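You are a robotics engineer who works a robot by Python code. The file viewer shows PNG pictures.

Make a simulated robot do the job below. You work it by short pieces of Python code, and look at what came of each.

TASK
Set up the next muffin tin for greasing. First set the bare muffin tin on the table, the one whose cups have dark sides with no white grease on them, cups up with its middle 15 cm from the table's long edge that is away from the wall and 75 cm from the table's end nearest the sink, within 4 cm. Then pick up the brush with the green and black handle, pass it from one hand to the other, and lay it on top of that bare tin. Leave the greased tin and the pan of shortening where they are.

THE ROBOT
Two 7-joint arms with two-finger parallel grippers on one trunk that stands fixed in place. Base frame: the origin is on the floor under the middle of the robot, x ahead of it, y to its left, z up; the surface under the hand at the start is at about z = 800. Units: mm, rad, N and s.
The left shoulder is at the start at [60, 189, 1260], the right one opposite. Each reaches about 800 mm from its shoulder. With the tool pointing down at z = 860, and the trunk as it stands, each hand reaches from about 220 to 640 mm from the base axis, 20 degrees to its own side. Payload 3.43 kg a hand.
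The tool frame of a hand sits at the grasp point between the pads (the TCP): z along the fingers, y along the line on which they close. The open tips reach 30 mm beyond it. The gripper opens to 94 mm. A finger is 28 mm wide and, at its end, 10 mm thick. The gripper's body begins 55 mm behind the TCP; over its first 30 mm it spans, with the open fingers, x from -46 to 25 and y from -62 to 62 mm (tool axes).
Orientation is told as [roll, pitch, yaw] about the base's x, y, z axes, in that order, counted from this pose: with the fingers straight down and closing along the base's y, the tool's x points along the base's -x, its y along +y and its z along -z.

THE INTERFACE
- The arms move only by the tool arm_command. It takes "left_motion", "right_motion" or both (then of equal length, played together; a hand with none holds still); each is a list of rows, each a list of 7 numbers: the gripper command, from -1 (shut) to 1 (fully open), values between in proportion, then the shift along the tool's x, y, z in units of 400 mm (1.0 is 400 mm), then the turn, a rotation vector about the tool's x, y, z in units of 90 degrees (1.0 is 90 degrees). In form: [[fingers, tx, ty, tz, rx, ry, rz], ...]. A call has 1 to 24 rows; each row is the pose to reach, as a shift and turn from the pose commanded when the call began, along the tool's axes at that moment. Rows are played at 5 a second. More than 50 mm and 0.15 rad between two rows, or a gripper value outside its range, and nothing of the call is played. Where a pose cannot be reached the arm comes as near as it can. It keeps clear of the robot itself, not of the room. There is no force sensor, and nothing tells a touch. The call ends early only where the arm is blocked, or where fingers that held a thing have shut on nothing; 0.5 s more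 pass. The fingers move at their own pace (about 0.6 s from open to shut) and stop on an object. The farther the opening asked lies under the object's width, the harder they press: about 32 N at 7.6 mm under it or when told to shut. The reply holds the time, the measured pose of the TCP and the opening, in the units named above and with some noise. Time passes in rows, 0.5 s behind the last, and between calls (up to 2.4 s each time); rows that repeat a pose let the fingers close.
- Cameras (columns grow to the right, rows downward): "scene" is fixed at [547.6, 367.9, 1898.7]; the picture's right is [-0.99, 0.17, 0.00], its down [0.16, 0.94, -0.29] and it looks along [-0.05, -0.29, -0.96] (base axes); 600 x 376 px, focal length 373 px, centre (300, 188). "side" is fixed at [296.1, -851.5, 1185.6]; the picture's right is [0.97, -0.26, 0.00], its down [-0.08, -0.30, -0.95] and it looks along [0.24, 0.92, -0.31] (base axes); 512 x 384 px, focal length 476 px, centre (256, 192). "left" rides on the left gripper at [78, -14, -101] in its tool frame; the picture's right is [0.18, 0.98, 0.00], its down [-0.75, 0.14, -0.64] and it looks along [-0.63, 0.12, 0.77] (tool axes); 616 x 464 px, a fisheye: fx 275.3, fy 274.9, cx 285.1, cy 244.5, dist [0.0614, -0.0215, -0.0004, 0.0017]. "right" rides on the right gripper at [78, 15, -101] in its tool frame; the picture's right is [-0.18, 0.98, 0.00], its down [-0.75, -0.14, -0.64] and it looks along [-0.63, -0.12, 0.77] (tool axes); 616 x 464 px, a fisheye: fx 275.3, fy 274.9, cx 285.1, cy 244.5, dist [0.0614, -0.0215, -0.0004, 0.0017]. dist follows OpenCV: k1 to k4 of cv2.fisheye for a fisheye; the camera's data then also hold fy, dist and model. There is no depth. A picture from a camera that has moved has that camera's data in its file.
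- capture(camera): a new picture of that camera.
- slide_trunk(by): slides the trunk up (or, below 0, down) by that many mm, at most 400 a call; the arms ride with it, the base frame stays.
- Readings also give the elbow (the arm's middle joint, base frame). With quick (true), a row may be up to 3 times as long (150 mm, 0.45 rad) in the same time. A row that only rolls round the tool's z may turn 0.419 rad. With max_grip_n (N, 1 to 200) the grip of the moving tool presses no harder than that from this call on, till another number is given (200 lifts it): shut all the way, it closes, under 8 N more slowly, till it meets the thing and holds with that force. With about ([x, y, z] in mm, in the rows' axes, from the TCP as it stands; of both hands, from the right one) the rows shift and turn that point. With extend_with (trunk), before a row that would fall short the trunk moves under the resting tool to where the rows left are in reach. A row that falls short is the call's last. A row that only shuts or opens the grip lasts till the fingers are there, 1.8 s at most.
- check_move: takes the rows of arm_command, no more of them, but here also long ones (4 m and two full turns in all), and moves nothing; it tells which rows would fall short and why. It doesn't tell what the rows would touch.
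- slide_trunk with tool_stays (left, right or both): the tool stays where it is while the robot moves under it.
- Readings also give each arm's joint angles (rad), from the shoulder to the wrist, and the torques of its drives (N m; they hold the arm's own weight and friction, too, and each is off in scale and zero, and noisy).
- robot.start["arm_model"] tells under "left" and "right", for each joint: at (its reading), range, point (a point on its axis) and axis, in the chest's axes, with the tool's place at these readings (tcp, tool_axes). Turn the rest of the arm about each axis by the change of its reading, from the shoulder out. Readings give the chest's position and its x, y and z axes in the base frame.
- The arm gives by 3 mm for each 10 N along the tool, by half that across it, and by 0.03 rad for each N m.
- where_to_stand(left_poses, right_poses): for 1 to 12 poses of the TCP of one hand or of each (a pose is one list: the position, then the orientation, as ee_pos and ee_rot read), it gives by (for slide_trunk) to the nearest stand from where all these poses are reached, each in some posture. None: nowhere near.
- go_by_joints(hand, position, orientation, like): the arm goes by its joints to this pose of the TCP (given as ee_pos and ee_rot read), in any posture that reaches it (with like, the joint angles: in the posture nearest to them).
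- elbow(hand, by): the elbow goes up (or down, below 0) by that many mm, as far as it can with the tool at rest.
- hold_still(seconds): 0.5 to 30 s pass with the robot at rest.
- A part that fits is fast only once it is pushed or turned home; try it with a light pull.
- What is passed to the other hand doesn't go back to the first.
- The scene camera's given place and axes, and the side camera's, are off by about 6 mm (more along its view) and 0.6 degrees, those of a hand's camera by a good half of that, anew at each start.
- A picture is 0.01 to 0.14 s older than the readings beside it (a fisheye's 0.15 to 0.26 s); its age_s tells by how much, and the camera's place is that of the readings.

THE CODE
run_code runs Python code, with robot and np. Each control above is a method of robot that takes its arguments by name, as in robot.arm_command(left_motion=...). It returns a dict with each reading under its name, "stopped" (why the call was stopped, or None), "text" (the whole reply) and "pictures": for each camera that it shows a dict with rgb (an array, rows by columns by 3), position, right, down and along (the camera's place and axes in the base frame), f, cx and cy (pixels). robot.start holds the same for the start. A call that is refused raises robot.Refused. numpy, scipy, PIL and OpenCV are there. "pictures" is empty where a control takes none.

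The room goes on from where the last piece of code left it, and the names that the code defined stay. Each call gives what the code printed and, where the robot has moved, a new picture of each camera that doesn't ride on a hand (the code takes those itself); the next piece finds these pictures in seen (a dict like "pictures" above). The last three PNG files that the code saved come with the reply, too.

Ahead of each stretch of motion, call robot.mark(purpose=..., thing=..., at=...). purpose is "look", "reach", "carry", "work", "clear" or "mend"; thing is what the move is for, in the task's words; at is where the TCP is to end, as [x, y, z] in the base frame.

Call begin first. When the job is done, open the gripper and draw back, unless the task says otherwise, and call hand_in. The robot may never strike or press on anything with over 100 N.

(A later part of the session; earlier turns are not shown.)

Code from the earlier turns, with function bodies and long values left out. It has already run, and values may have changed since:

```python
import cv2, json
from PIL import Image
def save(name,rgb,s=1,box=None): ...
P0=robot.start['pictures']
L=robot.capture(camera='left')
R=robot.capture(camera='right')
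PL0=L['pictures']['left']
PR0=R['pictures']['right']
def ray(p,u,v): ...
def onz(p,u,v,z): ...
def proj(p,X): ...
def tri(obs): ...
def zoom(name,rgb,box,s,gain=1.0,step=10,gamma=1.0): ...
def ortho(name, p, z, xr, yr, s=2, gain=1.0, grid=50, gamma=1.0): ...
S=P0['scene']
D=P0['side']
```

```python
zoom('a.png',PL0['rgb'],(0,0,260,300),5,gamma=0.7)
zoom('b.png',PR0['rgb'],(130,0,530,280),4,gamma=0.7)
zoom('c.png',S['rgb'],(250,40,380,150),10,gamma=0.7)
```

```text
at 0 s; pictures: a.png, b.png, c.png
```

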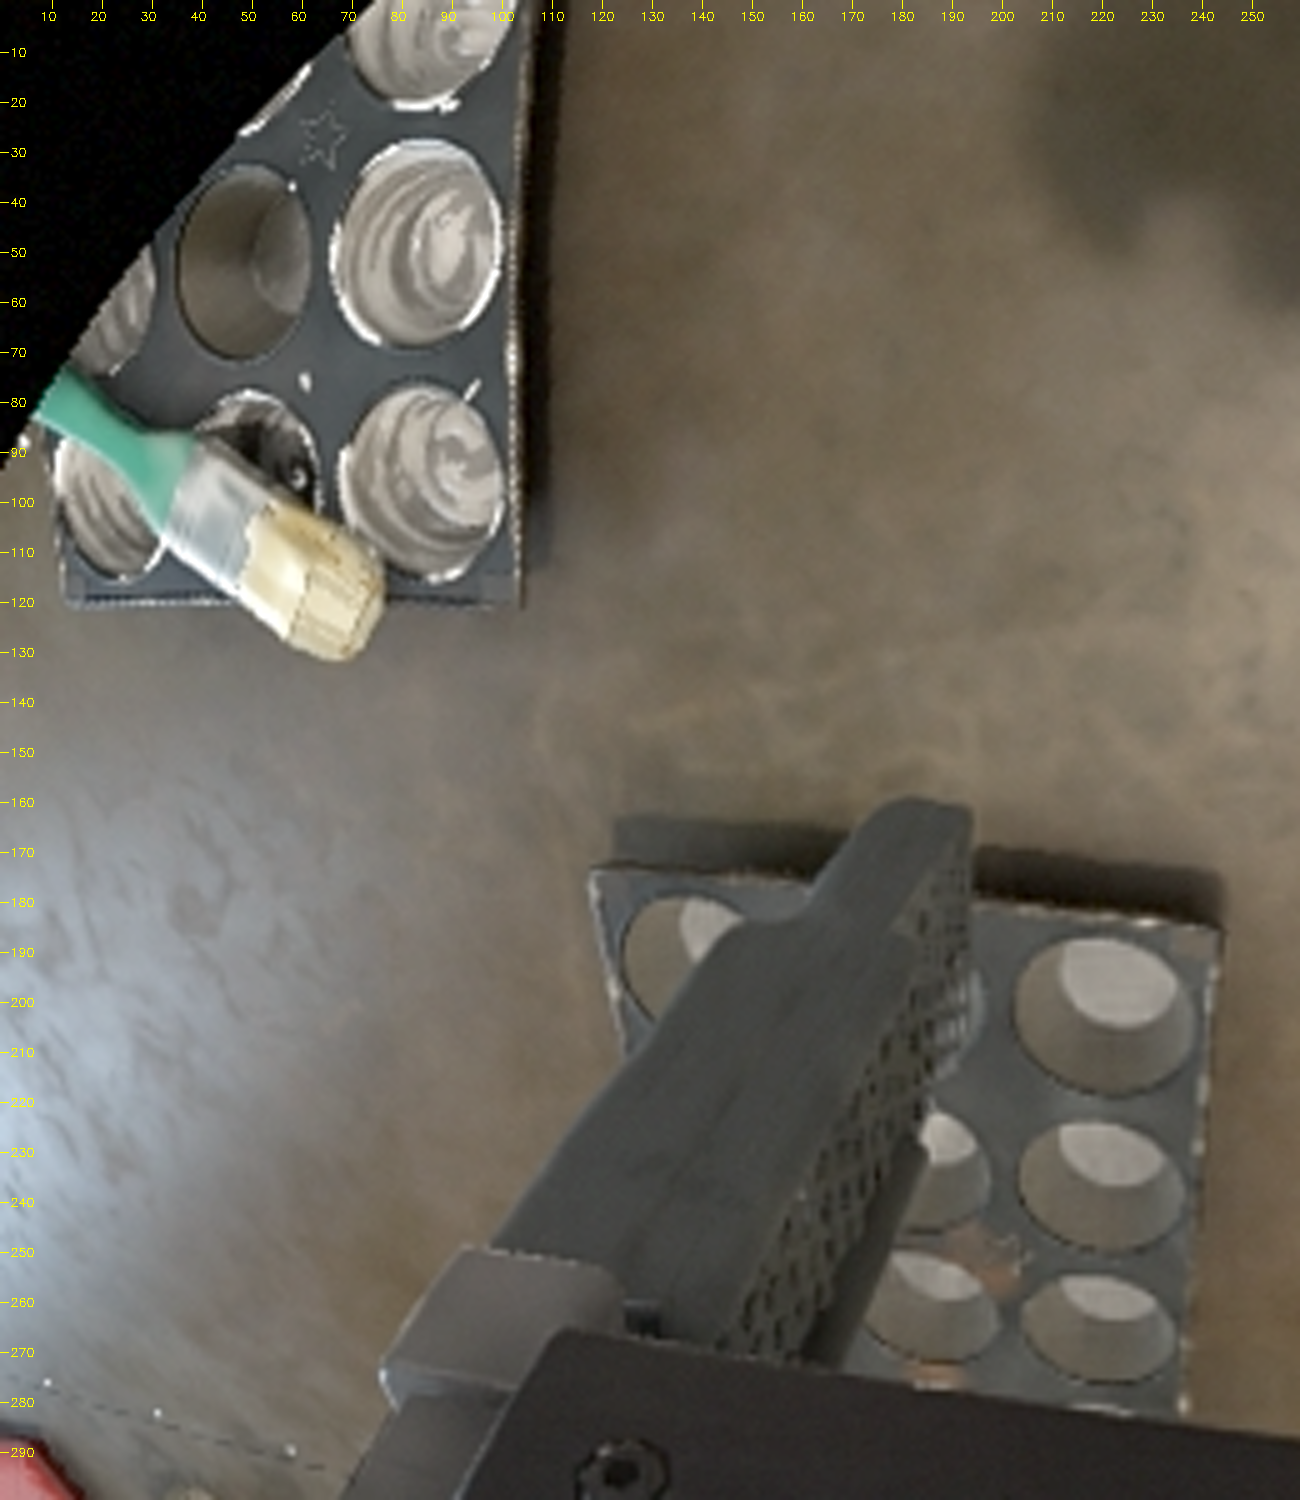

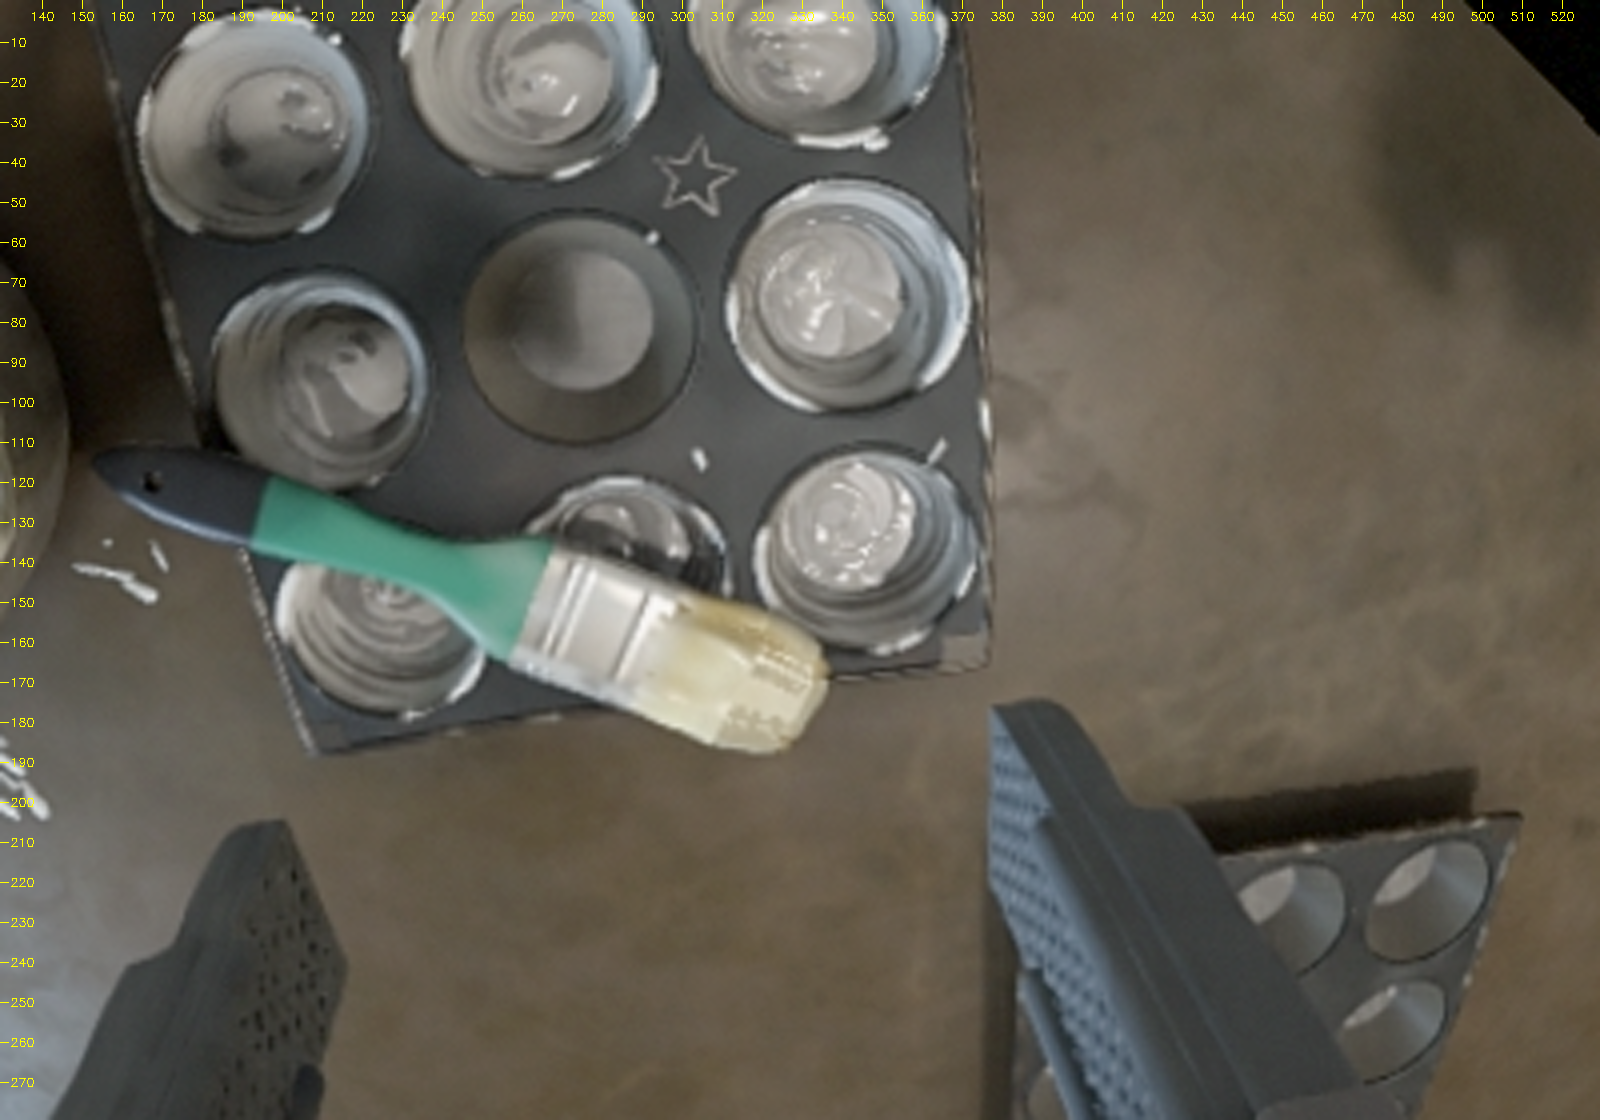

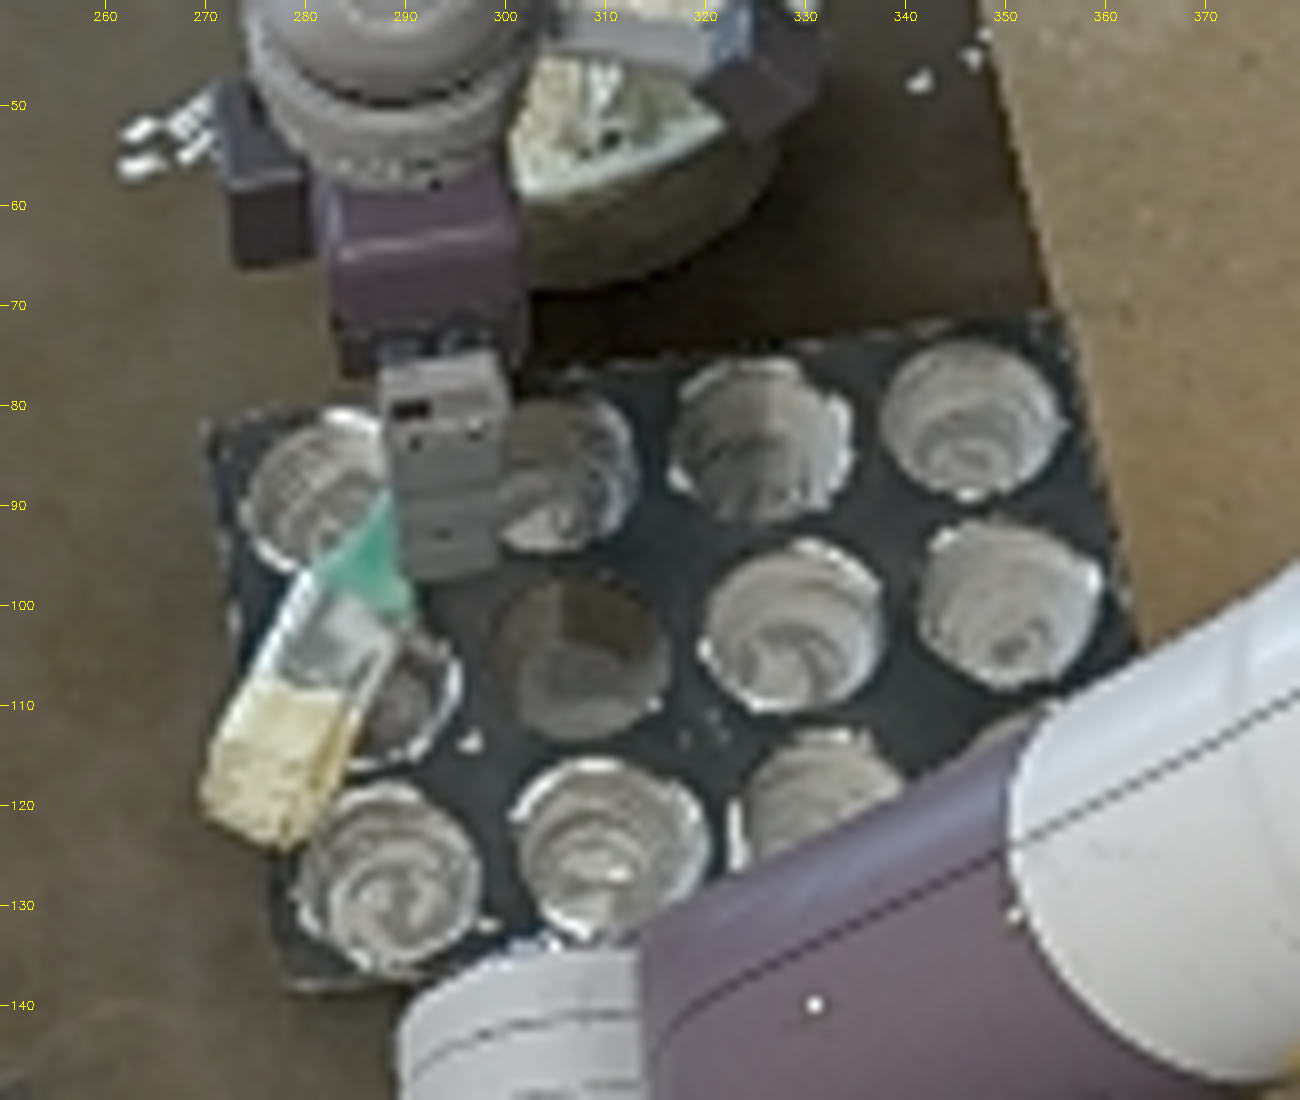

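```python
zoom('a.png',D['rgb'],(100,235,340,384),6,gamma=0.7)
zoom('b.png',D['rgb'],(170,0,320,200),6,gamma=0.8)
zoom('c.png',D['rgb'],(100,125,512,250),4,gamma=0.8)
from scipy import ndimage as ni
def dots(p,th=22):
    g=p['rgb'].astype(float).mean(2); m=ni.median_filter(g,7); d=g-m
    sd=ni.median_filter(np.abs(d),11)
    out=[]
    mx=(d==ni.maximum_filter(d,7))&(d>th)&(sd<3)
    for v,u in zip(*np.nonzero(mx)):
        if u<2 or v<2 or u>g.shape[1]-3 or v>g.shape[0]-3: continue
        w=np.clip(d[v-1:v+2,u-1:u+2],0,None); 
        big=np.clip(d[max(v-4,0):v+5,max(u-4,0):u+5]-6,0,None).sum()
        if big>1.3*w.sum(): continue
        uu=u+(w.sum(0)@[-1,0,1])/w.sum(); vv=v+(w.sum(1)@[-1,0,1])/w.sum()
        out.append((uu,vv,d[v,u]))
    return out
for n,p in [('S',S),('D',D),('L',PL0),('R',PR0)]:
    print(n)
    for u,v,a in dots(p):
        o,d=ray(p,u,v)
        if d[2]<-0.1: print('  ',round(u,1),round(v,1),int(a),onz(p,u,v,800))
```

```text
800. ]
   481.9 13.9 22 [-264.1 -496.8  800. ]
   475.9 21.0 90 [-233.3 -470.8  800. ]
   341.8 23.9 139 [ 241.1 -539.1  800. ]
   285.0 25.8 25 [ 441.7 -565.5  800. ]
   483.4 25.6 61 [-253.5 -447.   800. ]
   432.8 35.2 31 [ -65.2 -437.9  800. ]
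   572.0 35.2 29 [-548.7 -355.1  800. ]
   19.3 45.0 51 [1368.4 -642.6  800. ]
   341.5 47.8 117 [ 262.2 -441.   800. ]
   488.8 50.2 23 [-240.1 -344.8  800. ]
   478.9 51.1 23 [-205.  -347.1  800. ]
   464.0 54.0 89 [-150.7 -344.5  800. ]
   120.0 56.6 172 [1023.5 -535.1  800. ]
   544.0 57.0 29 [-419.2 -286.   800. ]
   435.0 61.8 25 [ -43.1 -331.1  800. ]
   23.8 73.1 48 [1347.8 -524.2  800. ]
   17.3 79.2 26 [1368.5 -503.5  800. ]
   412.9 79.1 113 [  49.2 -277.7  800. ]
   269.9 82.3 27 [ 528.1 -347.   800. ]
   121.0 84.0 138 [1023.5 -425.3  800. ]
   543.1 84.2 24 [-377.9 -184.1  800. ]
   585.8 85.0 30 [-518.3 -157.1  800. ]
   391.0 87.6 36 [ 130.2 -258.   800. ]
   571.0 105.1 30 [-440.6  -93.5  800. ]
   573.1 111.2 29 [-439.   -70.8  800. ]
   121.9 112.8 81 [1023.7 -315.8  800. ]
   557.8 115.4 24 [-383.9  -64.8  800. ]
   15.0 115.9 47 [1369.1 -363.6  800. ]
   494.9 119.0 176 [-176.5  -87.   800. ]
   577.1 119.0 27 [-441.   -41.6  800. ]
   494.1 126.3 120 [-165.3  -62.2  800. ]
   464.9 129.2 146 [-68.9 -68.3 800. ]
   445.2 132.2 39 [ -3.1 -68.8 800. ]
   476.0 132.0 172 [-101.3  -52.7  800. ]
   355.4 135.7 27 [ 285.6 -105.7  800. ]
   519.1 137.1 23 [-232.3  -11.8  800. ]
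   331.0 140.0 178 [ 365.8 -104.5  800. ]
   448.7 141.0 31 [ -5.6 -37.  800. ]
   528.9 141.2 30 [-258.4    7.1  800. ]
   32.0 141.8 23 [1310.9 -260.   800. ]
   122.9 143.3 141 [1024.1 -205.7  800. ]
   23.5 145.0 26 [1337.3 -253.6  800. ]
   558.0 146.9 111 [-343.1   41.7  800. ]
   576.9 151.0 22 [-397.3   65.1  800. ]
   224.1 152.0 47 [ 708.4 -121.   800. ]
   554.0 152.0 105 [-324.2   56.   800. ]
   373.0 153.4 115 [243.2 -36.4 800. ]
   12.9 154.9 165 [1368.9 -224.4  800. ]
   536.0 156.6 57 [-262.5   61.4  800. ]
   238.2 159.2 25 [667.3 -89.3 800. ]
   589.2 159.7 38 [-424.2  100.   800. ]
   216.2 163.2 32 [737.1 -87.5 800. ]
   171.1 172.0 30 [878.9 -82.  800. ]
   124.0 175.2 155 [1024.3  -96.4  800. ]
   571.0 176.4 94 [-346.5  142.9  800. ]
   241.1 180.0 39 [666.6 -19.1 800. ]
   543.8 181.1 73 [-257.5  143.3  800. ]
   161.2 186.9 24 [912.2 -38.5 800. ]
   383.8 196.1 78 [242.4 106.5 800. ]
   10.6 196.5 48 [1368.7  -85.4  800. ]
   124.9 209.0 133 [1025.    13.4  800. ]
   410.2 234.3 29 [192.9 234.6 800. ]
   8.0 241.0 178 [1368.8   53.1  800. ]
   395.9 244.1 136 [241.5 255.6 800. ]
   74.8 248.9 39 [1174.2  110.   800. ]
   67.0 250.9 46 [1196.7  112.1  800. ]
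   56.2 253.0 77 [1227.8  113.   800. ]
   5.0 289.6 87 [1369.4  193.6  800. ]
   129.0 322.8 184 [1025.1  342.9  800. ]
   1.9 341.5 78 [1369.6  332.7  800. ]
   372.3 352.8 25 [376.5 531.8 800. ]
   422.0 360.2 132 [248.3 572.6 800. ]
   130.4 365.4 148 [1025.3  452.4  800. ]
D
   82.0 106.0 45 [  31.1 2128.8  800. ]
   245.0 116.4 35 [ 865.5 1508.6  800. ]
   401.0 139.0 67 [1331.3  800.8  800. ]
   87.2 141.3 45 [ 129.3 1074.9  800. ]
   162.6 148.5 23 [403.  871.9 800. ]
   221.0 149.0 33 [606.5 809.9 800. ]
   187.0 151.0 32 [483.7 808.7 800. ]
   358.8 159.1 38 [1020.7  545.3  800. ]
   120.7 165.0 60 [256.6 668.5 800. ]
   289.0 165.1 27 [771.5 530.8 800. ]
   11.0 166.4 28 [-75.4 739.5 800. ]
   250.4 167.9 44 [644.9 528.6 800. ]
   90.7 170.6 80 [169.2 623.2 800. ]
   91.3 178.5 50 [176.1 533.4 800. ]
   287.0 185.8 46 [695.7 322.9 800. ]
   92.3 187.5 66 [183.7 443.3 800. ]
   270.3 187.0 25 [648.4 323.7 800. ]
   16.2 197.1 29 [  2.3 407.9 800. ]
   343.0 201.2 29 [788.8 165.9 800. ]
   94.7 207.5 125 [198.9 275.3 800. ]
   95.3 215.5 87 [202.9 218.9 800. ]
   180.0 222.0 122 [384.5 129.6 800. ]
   96.2 224.5 90 [207.9 161.5 800. ]
   434.2 229.0 38 [898.8 -48.4 800. ]
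   313.1 230.0 24 [649.7  11.9 800. ]
   421.0 231.1 28 [865.1 -51.5 800. ]
   118.0 233.0 164 [253.7 100.7 800. ]
   97.9 236.1 72 [214.4  94.6 800. ]
   113.9 239.0 36 [246.1  71.  800. ]
   118.1 262.4 188 [255.3 -39.4 800. ]
   255.6 274.6 77 [ 482.4 -147.7  800. ]
   158.8 276.2 35 [ 322.5 -110.8  800. ]
   117.7 283.6 41 [ 255.3 -119.5  800. ]
   208.1 293.7 117 [ 393.6 -189.7  800. ]
L
   301.3 22.6 110 [384.5 140.  800. ]
   15.0 69.3 30 [ 450.1 -334.9  800. ]
   60.6 75.9 147 [ 473.4 -221.3  800. ]
   94.1 77.2 163 [ 479.5 -152.6  800. ]
   4.3 87.9 176 [ 480.6 -373.   800. ]
   526.0 112.0 24 [383.  535.5 800. ]
   161.3 177.9 24 [643.2 -40.8 800. ]
   194.9 181.0 24 [641.2  18.1 800. ]
   204.2 181.6 27 [640.2  33.7 800. ]
   145.9 183.2 47 [656.7 -70.2 800. ]
   138.9 190.1 51 [672.1 -85.3 800. ]
   242.1 194.1 43 [653.6  97.6 800. ]
   603.9 196.3 34 [432.3 976.3 800. ]
   575.0 201.4 94 [487.9 843.1 800. ]
   189.8 212.9 23 [706.    8.5 800. ]
   363.8 220.0 28 [665.2 314.  800. ]
   239.1 229.0 43 [726.   98.9 800. ]
   358.1 232.2 24 [693.1 313.1 800. ]
   159.8 238.6 25 [776.4 -55.1 800. ]
   549.1 241.1 61 [612.2 845.3 800. ]
   99.0 250.0 31 [ 836.6 -210.4  800. ]
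   106.9 251.1 32 [ 835.8 -189.5  800. ]
   179.0 251.1 43 [802.  -17.2 800. ]
   113.9 252.3 24 [ 835.7 -171.5  800. ]
   202.6 253.7 28 [799.6  31.5 800. ]
   229.6 260.0 39 [806.   86.1 800. ]
   396.1 266.0 26 [761.6 426.9 800. ]
   607.0 267.0 38 [ 633.3 1390.2  800. ]
   236.4 268.2 27 [826.3 101.2 800. ]
   391.7 272.7 30 [782.2 426.  800. ]
   76.1 274.8 104 [ 941.6 -314.1  800. ]
   9.0 276.0 119 [1031.4 -639.4  800. ]
   397.1 276.2 29 [790.4 444.  800. ]
   236.1 280.8 72 [864.6 102.9 800. ]
   401.5 280.9 28 [802.9 462.  800. ]
   31.1 282.2 111 [1029.  -529.9  800. ]
   392.9 283.2 30 [813.  444.4 800. ]
   397.9 287.3 34 [824.3 463.4 800. ]
   96.2 289.0 23 [ 983.  -264.9  800. ]
   57.7 289.6 72 [1029.3 -418.3  800. ]
   120.3 289.8 51 [ 964.7 -187.2  800. ]
   403.3 291.9 33 [837.8 485.4 800. ]
   393.3 293.6 27 [846.9 462.6 800. ]
   117.1 298.7 23 [1006.6 -207.8  800. ]
   398.1 299.2 29 [864.9 485.3 800. ]
   385.8 299.9 37 [871.2 453.9 800. ]
   495.7 304.1 61 [857.4 837.5 800. ]
   602.0 304.8 34 [ 839.2 1768.5  800. ]
   192.2 312.3 26 [1006.    -0.7  800. ]
   4.9 319.1 27 [1375.9 -917.3  800. ]
   441.9 323.4 68 [955.2 687.  800. ]
   472.0 328.7 48 [981.3 837.9 800. ]
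   586.4 337.7 32 [1135.8 2123.1  800. ]
   580.2 343.1 49 [1190.3 2118.6  800. ]
   470.9 351.2 88 [1128.4  962.8  800. ]
   464.3 369.9 49 [1292.7 1068.8  800. ]
R
   55.9 17.9 107 [ 266.7 -456.3  800. ]
   157.9 20.9 34 [ 338.3 -323.4  800. ]
   75.8 35.5 44 [ 305.8 -434.   800. ]
   250.0 42.6 32 [ 394.4 -230.5  800. ]
   373.2 45.1 40 [416.7 -98.6 800. ]
   374.0 56.0 29 [429.3 -98.9 800. ]
   292.8 58.9 128 [ 421.8 -188.9  800. ]
   171.9 76.9 28 [ 407.4 -326.8  800. ]
   172.9 82.1 24 [ 413.7 -327.6  800. ]
   156.5 135.2 71 [ 470.3 -372.1  800. ]
   268.0 179.0 40 [ 563.6 -246.9  800. ]
   306.3 184.7 43 [ 581.3 -198.7  800. ]
   505.0 217.9 25 [689.7 142.3 800. ]
   440.2 223.0 31 [680.    5.8 800. ]
   474.3 224.1 41 [693.1  75.  800. ]
   443.2 229.0 31 [693.4  13.8 800. ]
   500.4 232.8 23 [723.4 143.3 800. ]
   496.3 244.8 33 [752.2 143.6 800. ]
   467.1 255.0 53 [765.   79.5 800. ]
   409.2 258.9 22 [749.7 -41.  800. ]
   524.0 296.1 35 [959.7 321.4 800. ]
   603.2 296.0 52 [1150.4  887.7  800. ]
   405.0 298.0 27 [860.  -35.1 800. ]
   570.1 298.3 27 [1059.9  591.6  800. ]
   24.0 301.0 78 [  746.1 -1013.5   800. ]
   548.0 306.0 84 [1057.9  479.   800. ]
   126.1 311.6 31 [ 805.7 -635.7  800. ]
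   586.9 316.0 29 [1271.5  877.3  800. ]
   199.1 321.1 33 [ 855.4 -467.6  800. ]
   192.1 323.2 22 [ 861.3 -487.7  800. ]
   173.0 324.0 29 [ 860.6 -536.7  800. ]
   144.0 325.1 29 [ 859.9 -618.5  800. ]
   479.9 337.1 117 [1123.7  241.1  800. ]
   121.9 346.1 24 [ 958.4 -764.5  800. ]
   485.7 349.9 49 [1235.   309.2  800. ]
   120.0 350.8 24 [ 986.3 -793.7  800. ]
   534.0 350.9 29 [1416.5  639.9  800. ]
   508.0 359.8 29 [1409.1  493.5  800. ]
   97.1 367.0 51 [ 1114.1 -1010.7   800. ]
at 0 s; pictures: a.png, b.png, c.png
```

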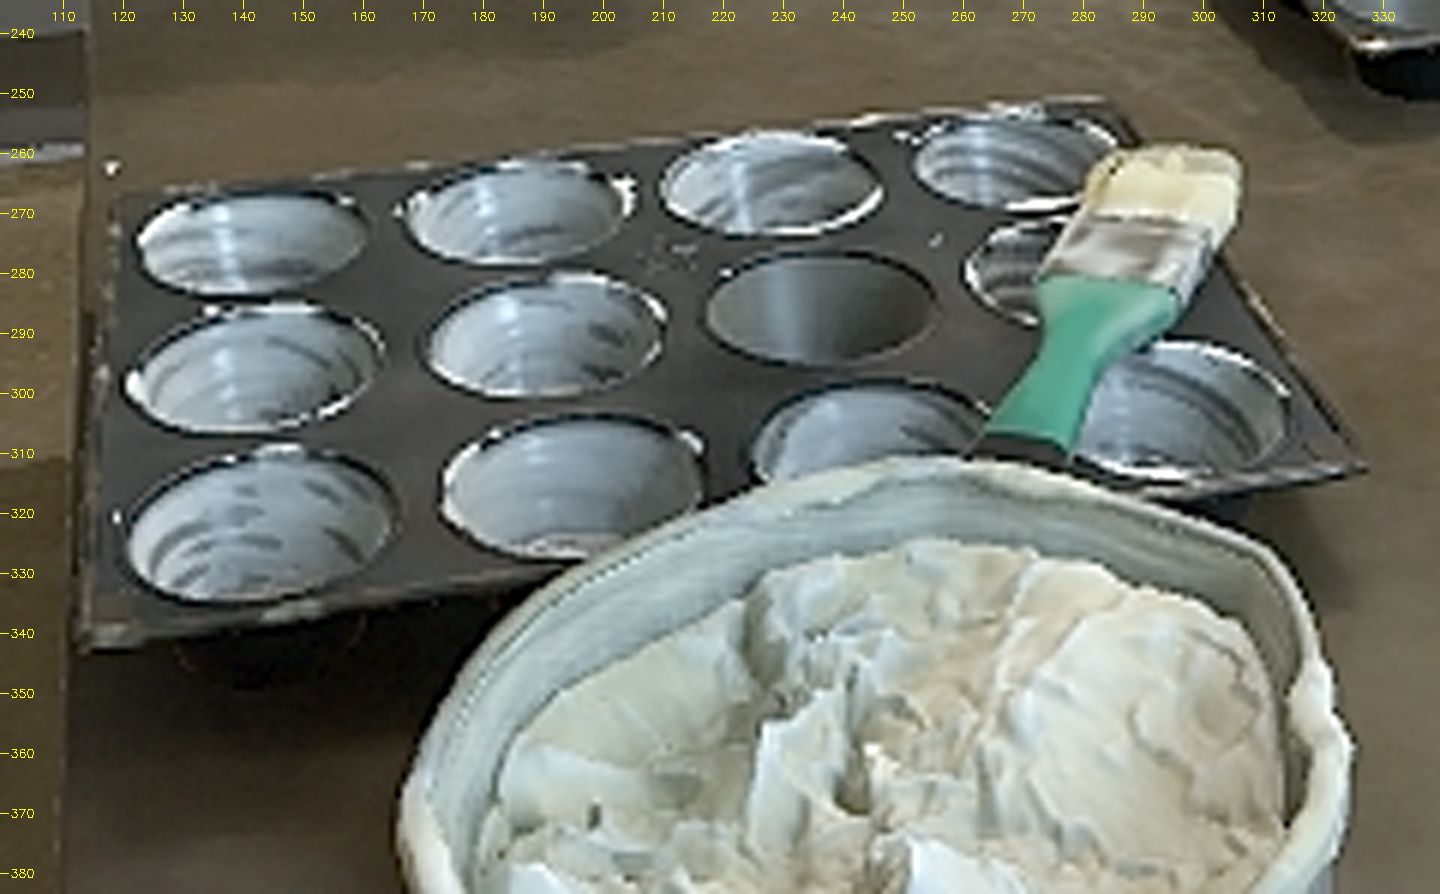

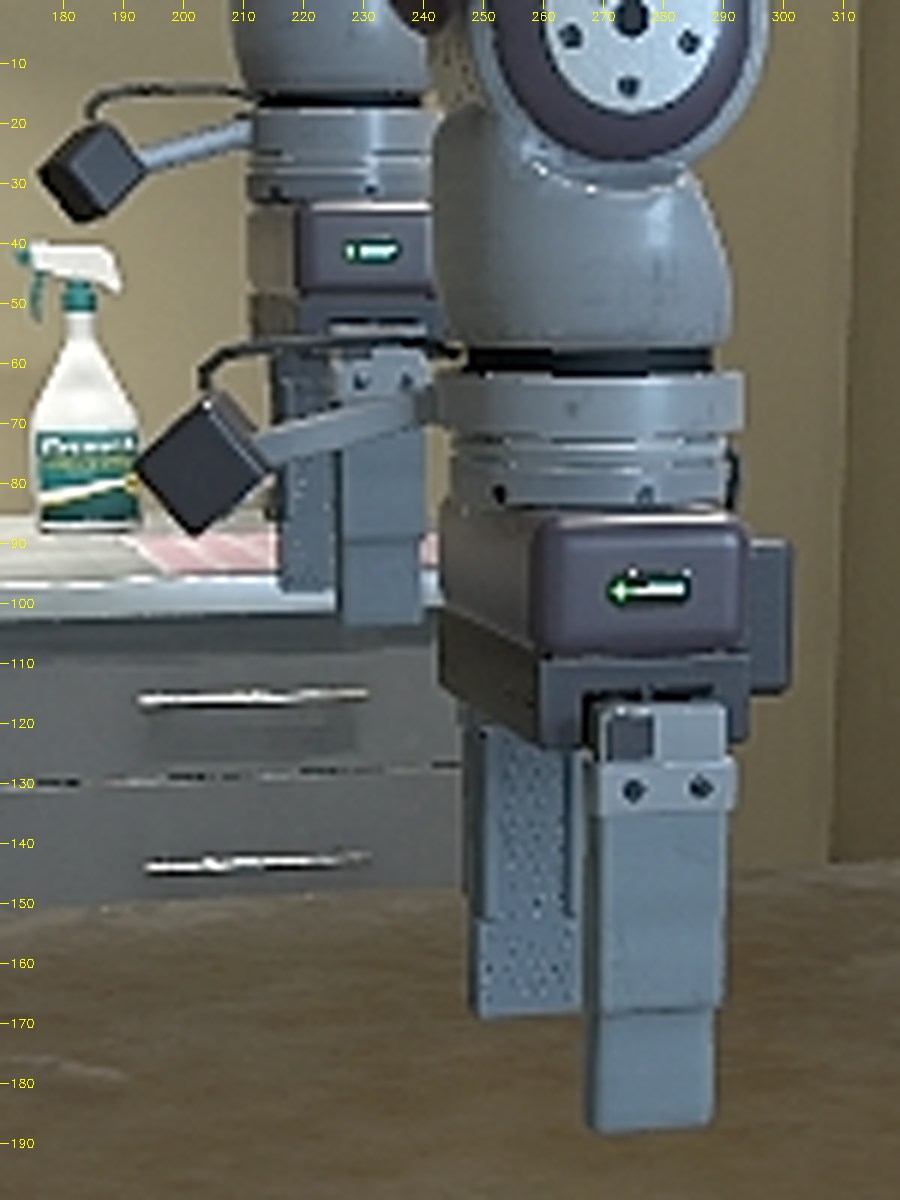

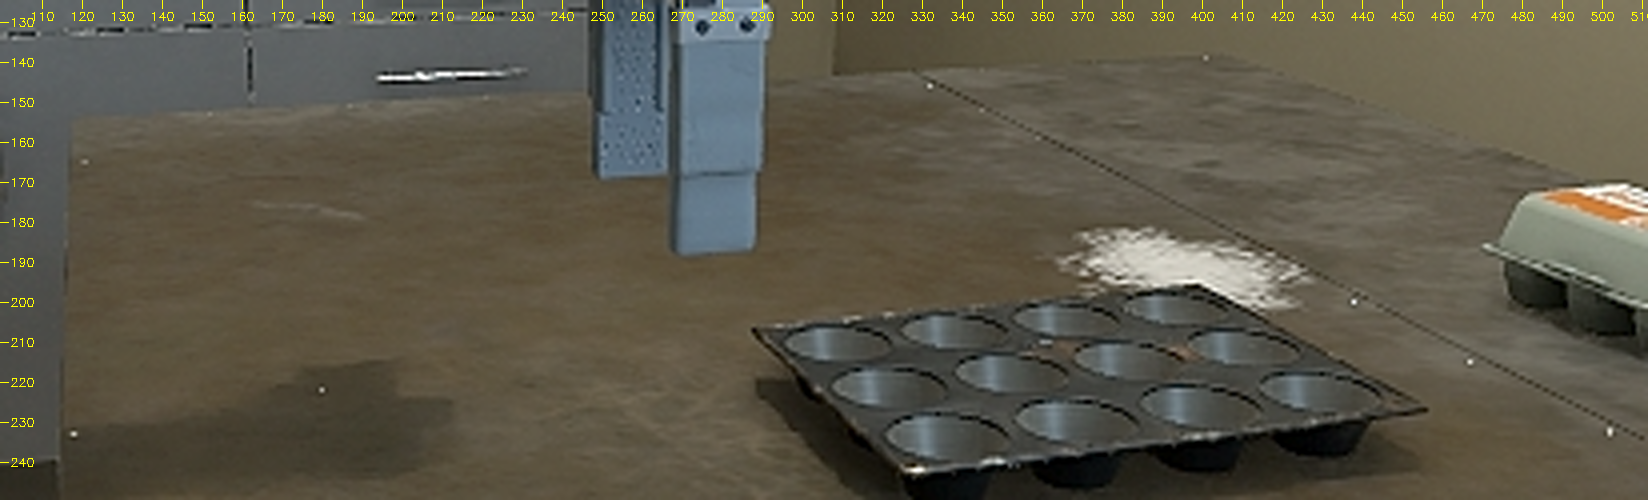

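```python
from scipy.optimize import least_squares
from scipy.spatial.transform import Rotation as Rot
cams={'S':dict(S,cx=299.5,cy=187.5),'D':dict(D,cx=255.5,cy=191.5),'L':PL0,'R':PR0}
pts={
'sp':('t',dict(L=(301.3,22.6),D=(180,222))),
'r1':('t',dict(S=(383.8,196.1),D=(118,233))),
'r2':('t',dict(S=(373,153.4),D=(118.1,262.4))),
'r3':('t',dict(S=(124.9,209),D=(467,215))),
'r4':('t',dict(S=(126.3,244.8),D=(438,199.8))),
'r5':('t',dict(S=(124,175.2),D=(502,232.3))),
'r6':('t',dict(S=(120,56.6),L=(31.1,282.2))),
'r7':('t',dict(S=(121,84),L=(57.7,289.6))),
'r8':('t',dict(S=(130.4,365.4),R=(548,306))),
'r9':('t',dict(L=(549.1,241.1),D=(221,149))),
'r10':('t',dict(L=(575,201.4),D=(187,151))),
'r11':('t',dict(R=(570.1,298.3),D=(358.8,159.1))),
'r12':('t',dict(S=(341.5,47.8),R=(73.7,16.7))),
'g1':('g',dict(L=(60.6,75.9),R=(304.3,114.3),D=(255.6,274.6),S=(296.7,113.7))),
'g2':('g',dict(L=(94.1,77.2),R=(364,112),D=(250,257),S=(298.5,132))),
'g3':('g',dict(L=(58,37),R=(292.8,58.9),D=(220.5,280),S=(315,110))),
'g4':('g',dict(L=(64.3,27.3),R=(303.5,44),D=(210.5,277))),
'gFR':('f',dict(L=(12.5,121),R=(207.5,188.5),D=(327,312.3),S=(270,82))),
'gFL':('f',dict(L=(104,121.5),R=(377,166.5),D=(283.5,251),S=(278,139))),
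'gNR':('f',dict(D=(112.5,342.5),S=(356,70.3))),
'NL':('f',dict(S=(262,211),D=(287.5,206.5),L=(244,185),R=(509.5,203.5))),
'NR':('f',dict(S=(252.5,147),D=(325.5,243),L=(117.5,173.3))),
'FR':('f',dict(S=(159.5,164),D=(456.5,227))),
'FL':('f',dict(S=(165,228.5),D=(399,195.5))),
'c1':('f',dict(S=(248,201.8),D=(309,210),L=(220.5,202.8),R=(486.5,225))),
'c2':('f',dict(S=(224.5,206.2),D=(338,207),L=(220,237))),
'c3':('f',dict(S=(201,210.7),D=(366,204.3),L=(219.3,265.5))),
}
known=[('D',(485.5,-208.1+47,996.5),(258,168.7)),('D',(485.5,-208.1-54,997),(278.3,187.7)),('D',(501.3,140.7-54,1064.8),(233,103.4)),('S',(485.5,-208.1+54,997),(294.5,97))]
def corr(p,x):
    Rm=Rot.from_rotvec(x[3:6]).as_matrix()
    return dict(p,position=np.array(p['position'])+x[:3],right=Rm@p['right'],down=Rm@p['down'],along=Rm@p['along'])
names=list(pts);cn=list(cams)
X0=np.concatenate([np.zeros(24),[800,830]]+[tri([(cams[c],*uv) for c,uv in pts[n][1].items()])[0] for n in names])
def res(x,verb=False):
    r=[];cc={c:corr(cams[c],x[6*i:6*i+6]) for i,c in enumerate(cn)}
    for i,c in enumerate(cn):
        k=1 if c in 'SD' else 0.55
        r+=list(x[6*i:6*i+3]/(5*k))+list(x[6*i+3:6*i+6]/(0.008*k))
    r.append((x[24]-800)/5)
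    for j,n in enumerate(names):
        X=x[26+3*j:29+3*j];e=[]
        for c,uv in pts[n][1].items():
            e+=list((proj(cc[c],X)-uv)/0.6)
        r+=e
        if verb: print(n,X,np.array(e))
        if pts[n][0]=='t': r.append((X[2]-x[24])/0.7)
        if pts[n][0]=='g': r.append((X[2]-x[25])/0.7)
    for c,X,uv in known:
        e=(proj(cc[c],X)-uv)/1.0;r+=list(e)
        if verb: print('k',e)
    return np.array(r)
sol=least_squares(res,X0,loss='soft_l1',x_scale='jac');x=sol.x
res(x,True)
for i,c in enumerate(cn): print(c,x[6*i:6*i+3],np.degrees(x[6*i+3:6*i+6])*10)
print(x[24:26])
cov=np.linalg.inv(sol.jac.T@sol.jac);sd=np.sqrt(np.diag(cov));print(sd[24:26],sd[26+3*9:26+3*10],sd[26+3*20:26+3*21])
CX={c:x[6*i:6*i+6] for i,c in enumerate(cn)}
CC={c:corr(cams[c],CX[c]) for c in cn}
z0=x[24]-0.5
for uv in [(117.6,153.7),(160,151.7),(240,147.5),(330,142.3),(116,200),(114.3,240),(110,380)]: print(uv,onz(CC['D'],*uv,z0))
for uv in [(597,168),(570,215),(535,262),(510,291),(470,333)]: print(uv,onz(CC['L'],*uv,z0))
for uv in [(338,0),(378,160),(399,245),(429,374)]: print(uv,onz(CC['S'],*uv,z0))
```

```text
sp [390.1 143.1 802. ] [ 0.1 -0.2  0.3  0.3]
r1 [257.5 113.6 802. ] [-0.   0.1 -0.   0.2]
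r2 [258.7 -28.2 802. ] [-0.   0.1 -0.   0.1]
r3 [1036.8   20.9  801.8] [ 0.3 -0.   0.2 -0.5]
r4 [1036.6  130.8  802. ] [0.1 0.1 0.1 0.1]
r5 [1036.8  -88.7  801.9] [-0.1 -0.  -0.1  0.1]
r6 [1035.6 -527.5  801.9] [ 0.5 -0.6  0.5  0.4]
r7 [1036.1 -417.1  801.9] [ 0.1 -0.2  0.1  0.1]
r8 [1036.1  459.6  802. ] [ 0.4  0.3 -0.6  0.2]
r9 [619.9 853.4 801.9] [-0.2 -0.1 -0.1 -0.8]
r10 [494.1 849.4 801.9] [-0.1 -0.1  0.1 -0.5]
r11 [1038.7  572.   801.9] [ 0.1  0.2 -0.1  0.2]
r12 [ 277.9 -429.5  801.9] [ 0.2 -0.1  0.1  0.1]
g1 [ 474.2 -190.9  830.8] [-0.3 -0.2  0.2 -0.2  0.7 -0.   0.2  0.1]
g2 [ 480.3 -127.5  831. ] [-0.   0.2  0.1 -0.2 -0.2  0.5 -0.5  0. ]
g3 [ 415.5 -193.   830.7] [-0.2  0.2 -0.1  0.2 -0.8 -0.3 -0.2  0.6]
g4 [ 402.5 -180.2  830.8] [ 0.1 -0.2 -0.1  0.3 -0.2 -0. ]
gFR [ 540.8 -320.9  830. ] [ 0.6 -1.  -0.1  0.5  0.2 -0.2  0.3 -0.4]
gFL [ 546.5 -115.3  830.7] [ 0.3  0.  -0.3 -1.   1.3 -1.1 -0.2 -0.2]
gNR [ 256.2 -315.3  829.4] [-0.1 -0.  -0.3  0. ]
NL [626.7 103.8 830.6] [ 0.1 -0.2  0.2  0.2 -0.1  0.7  0.2 -0.7]
NR [ 630.9 -102.5  830.2] [-1.6 -0.   0.2 -0.4  0.1 -0.9]
FR [916.5 -95.5 829.1] [-0.3 -0.1 -0.2  0.1]
FL [910.4 108.8 831.4] [ 0.4  0.2  0.4 -0.1]
c1 [664.   69.7 829.9] [ 0.   0.2 -0.5  0.7 -0.3  0.2  0.3  0.3]
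c2 [733.8  71.7 830.3] [ 0.1  0.3 -0.5  0.4 -0.3  0.5]
c3 [803.6  72.6 830.3] [-0.  -0.2 -0.2  0.3  0.   0.3]
k [0.2 0.2]
k [-0.5 -0.4]
k [0.2 0.7]
k [-0.5  0.1]
S [ 3.8  2.6 -2.9] [ 0.7 -4.9  1.5]
D [0.9 2.1 2.6] [ 2.7 -1.2 -0.9]
L [2.1 1.3 0.3] [ 2.6 -4.9 -0.5]
R [-4.6 -2.6 -2.9] [-1.4  0.8  1.2]
[801.9 830.8]
[1.7 1.5] [3.6 9.2 1.8] [1.6 2.3 1.8]
(117.6, 153.7) [250.7 866.3 801.4]
(160, 151.7) [398.1 860.  801.4]
(240, 147.5) [692.9 854.5 801.4]
(330, 142.3) [1057.3  856.1  801.4]
(116, 200) [251.  339.5 801.4]
(114.3, 240) [250.5  79.9 801.4]
(110, 380) [ 251.6 -349.4  801.4]
(597, 168) [391.9 863.7 801.4]
(570, 215) [531.8 868.  801.4]
(535, 262) [693.2 863.9 801.4]
(510, 291) [810.  861.5 801.4]
(470, 333) [1022.5  865.2  801.4]
(338, 0) [ 250.3 -631.4  801.4]
(378, 160) [248.   -4.2 801.4]
(399, 245) [247.8 265.3 801.4]
(429, 374) [252.3 611.7 801.4]
at 0 s; pictures: none, as the robot has not moved
```

```python
cS,cD,cL,cR=[CC[k] for k in 'SDLR']
for n,o in {'ferrule/green near':[(cR,267,134.5),(cL,39,87.5),(cD,272.3,281)],'ferrule/green far':[(cR,256.5,164),(cL,32,106),(cD,295.5,282.5)],
 'green/black near':[(cR,196.5,119),(cD,263.5,306)],'green/black far':[(cR,191.5,137),(cD,278,309)],
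 'bristle tip':[(cR,332,179),(cL,72,126),(cD,296,259.5),(cS,275.5,122.5)],
 'pan spout':[(cR,116,180),(cD,312,326)],
 }.items(): print(n,tri(o))
ortho('a.png',cR,842,(340,600),(-480,-100),4,gamma=0.7,grid=20)
ortho('b.png',cL,830.3,(600,860),(-130,130),5,gamma=0.7,grid=20)
ortho('c.png',cL,803,(600,860),(-130,130),5,gamma=0.7,grid=20)
for tilt in [10,15,20,25,30]:
    t=np.radians(tilt)
    for g in [(664,36),(698,2)]:
        try:
            r=robot.where_to_stand(left_poses=[[g[0]-8,g[1],838,0,-t,0],[g[0]-379,g[1]+108,838,0,-t,0]])
            print(tilt,g,r['text'])
        except robot.Refused as e: print(e)
```

```text
ferrule/green near (array([ 487.7, -232.7,  838.6]), [0.8, 0.6, 1.0])
ferrule/green far (array([ 517.1, -251.4,  841.7]), [0.2, 1.8, 1.9])
green/black near (array([ 454. , -301.2,  841.4]), [1.2, 1.2])
green/black far (array([ 471.3, -313.2,  841.2]), [0.8, 0.8])
bristle tip (array([ 549.1, -170. ,  839.3]), [2.4, 2.1, 1.1, 4.0])
pan spout (array([ 484.2, -405.3,  872. ]), [0.5, 0.5])
10 (664, 36) by: None
10 (698, 2) by: None
15 (664, 36) by: None
15 (698, 2) by: None
20 (664, 36) by: -100.0
20 (698, 2) by: None
25 (664, 36) by: -100.0
25 (698, 2) by: None
30 (664, 36) by: None
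30 (698, 2) by: -200.0
at 0 s; pictures: scene, side, a.png, b.png, c.png
```

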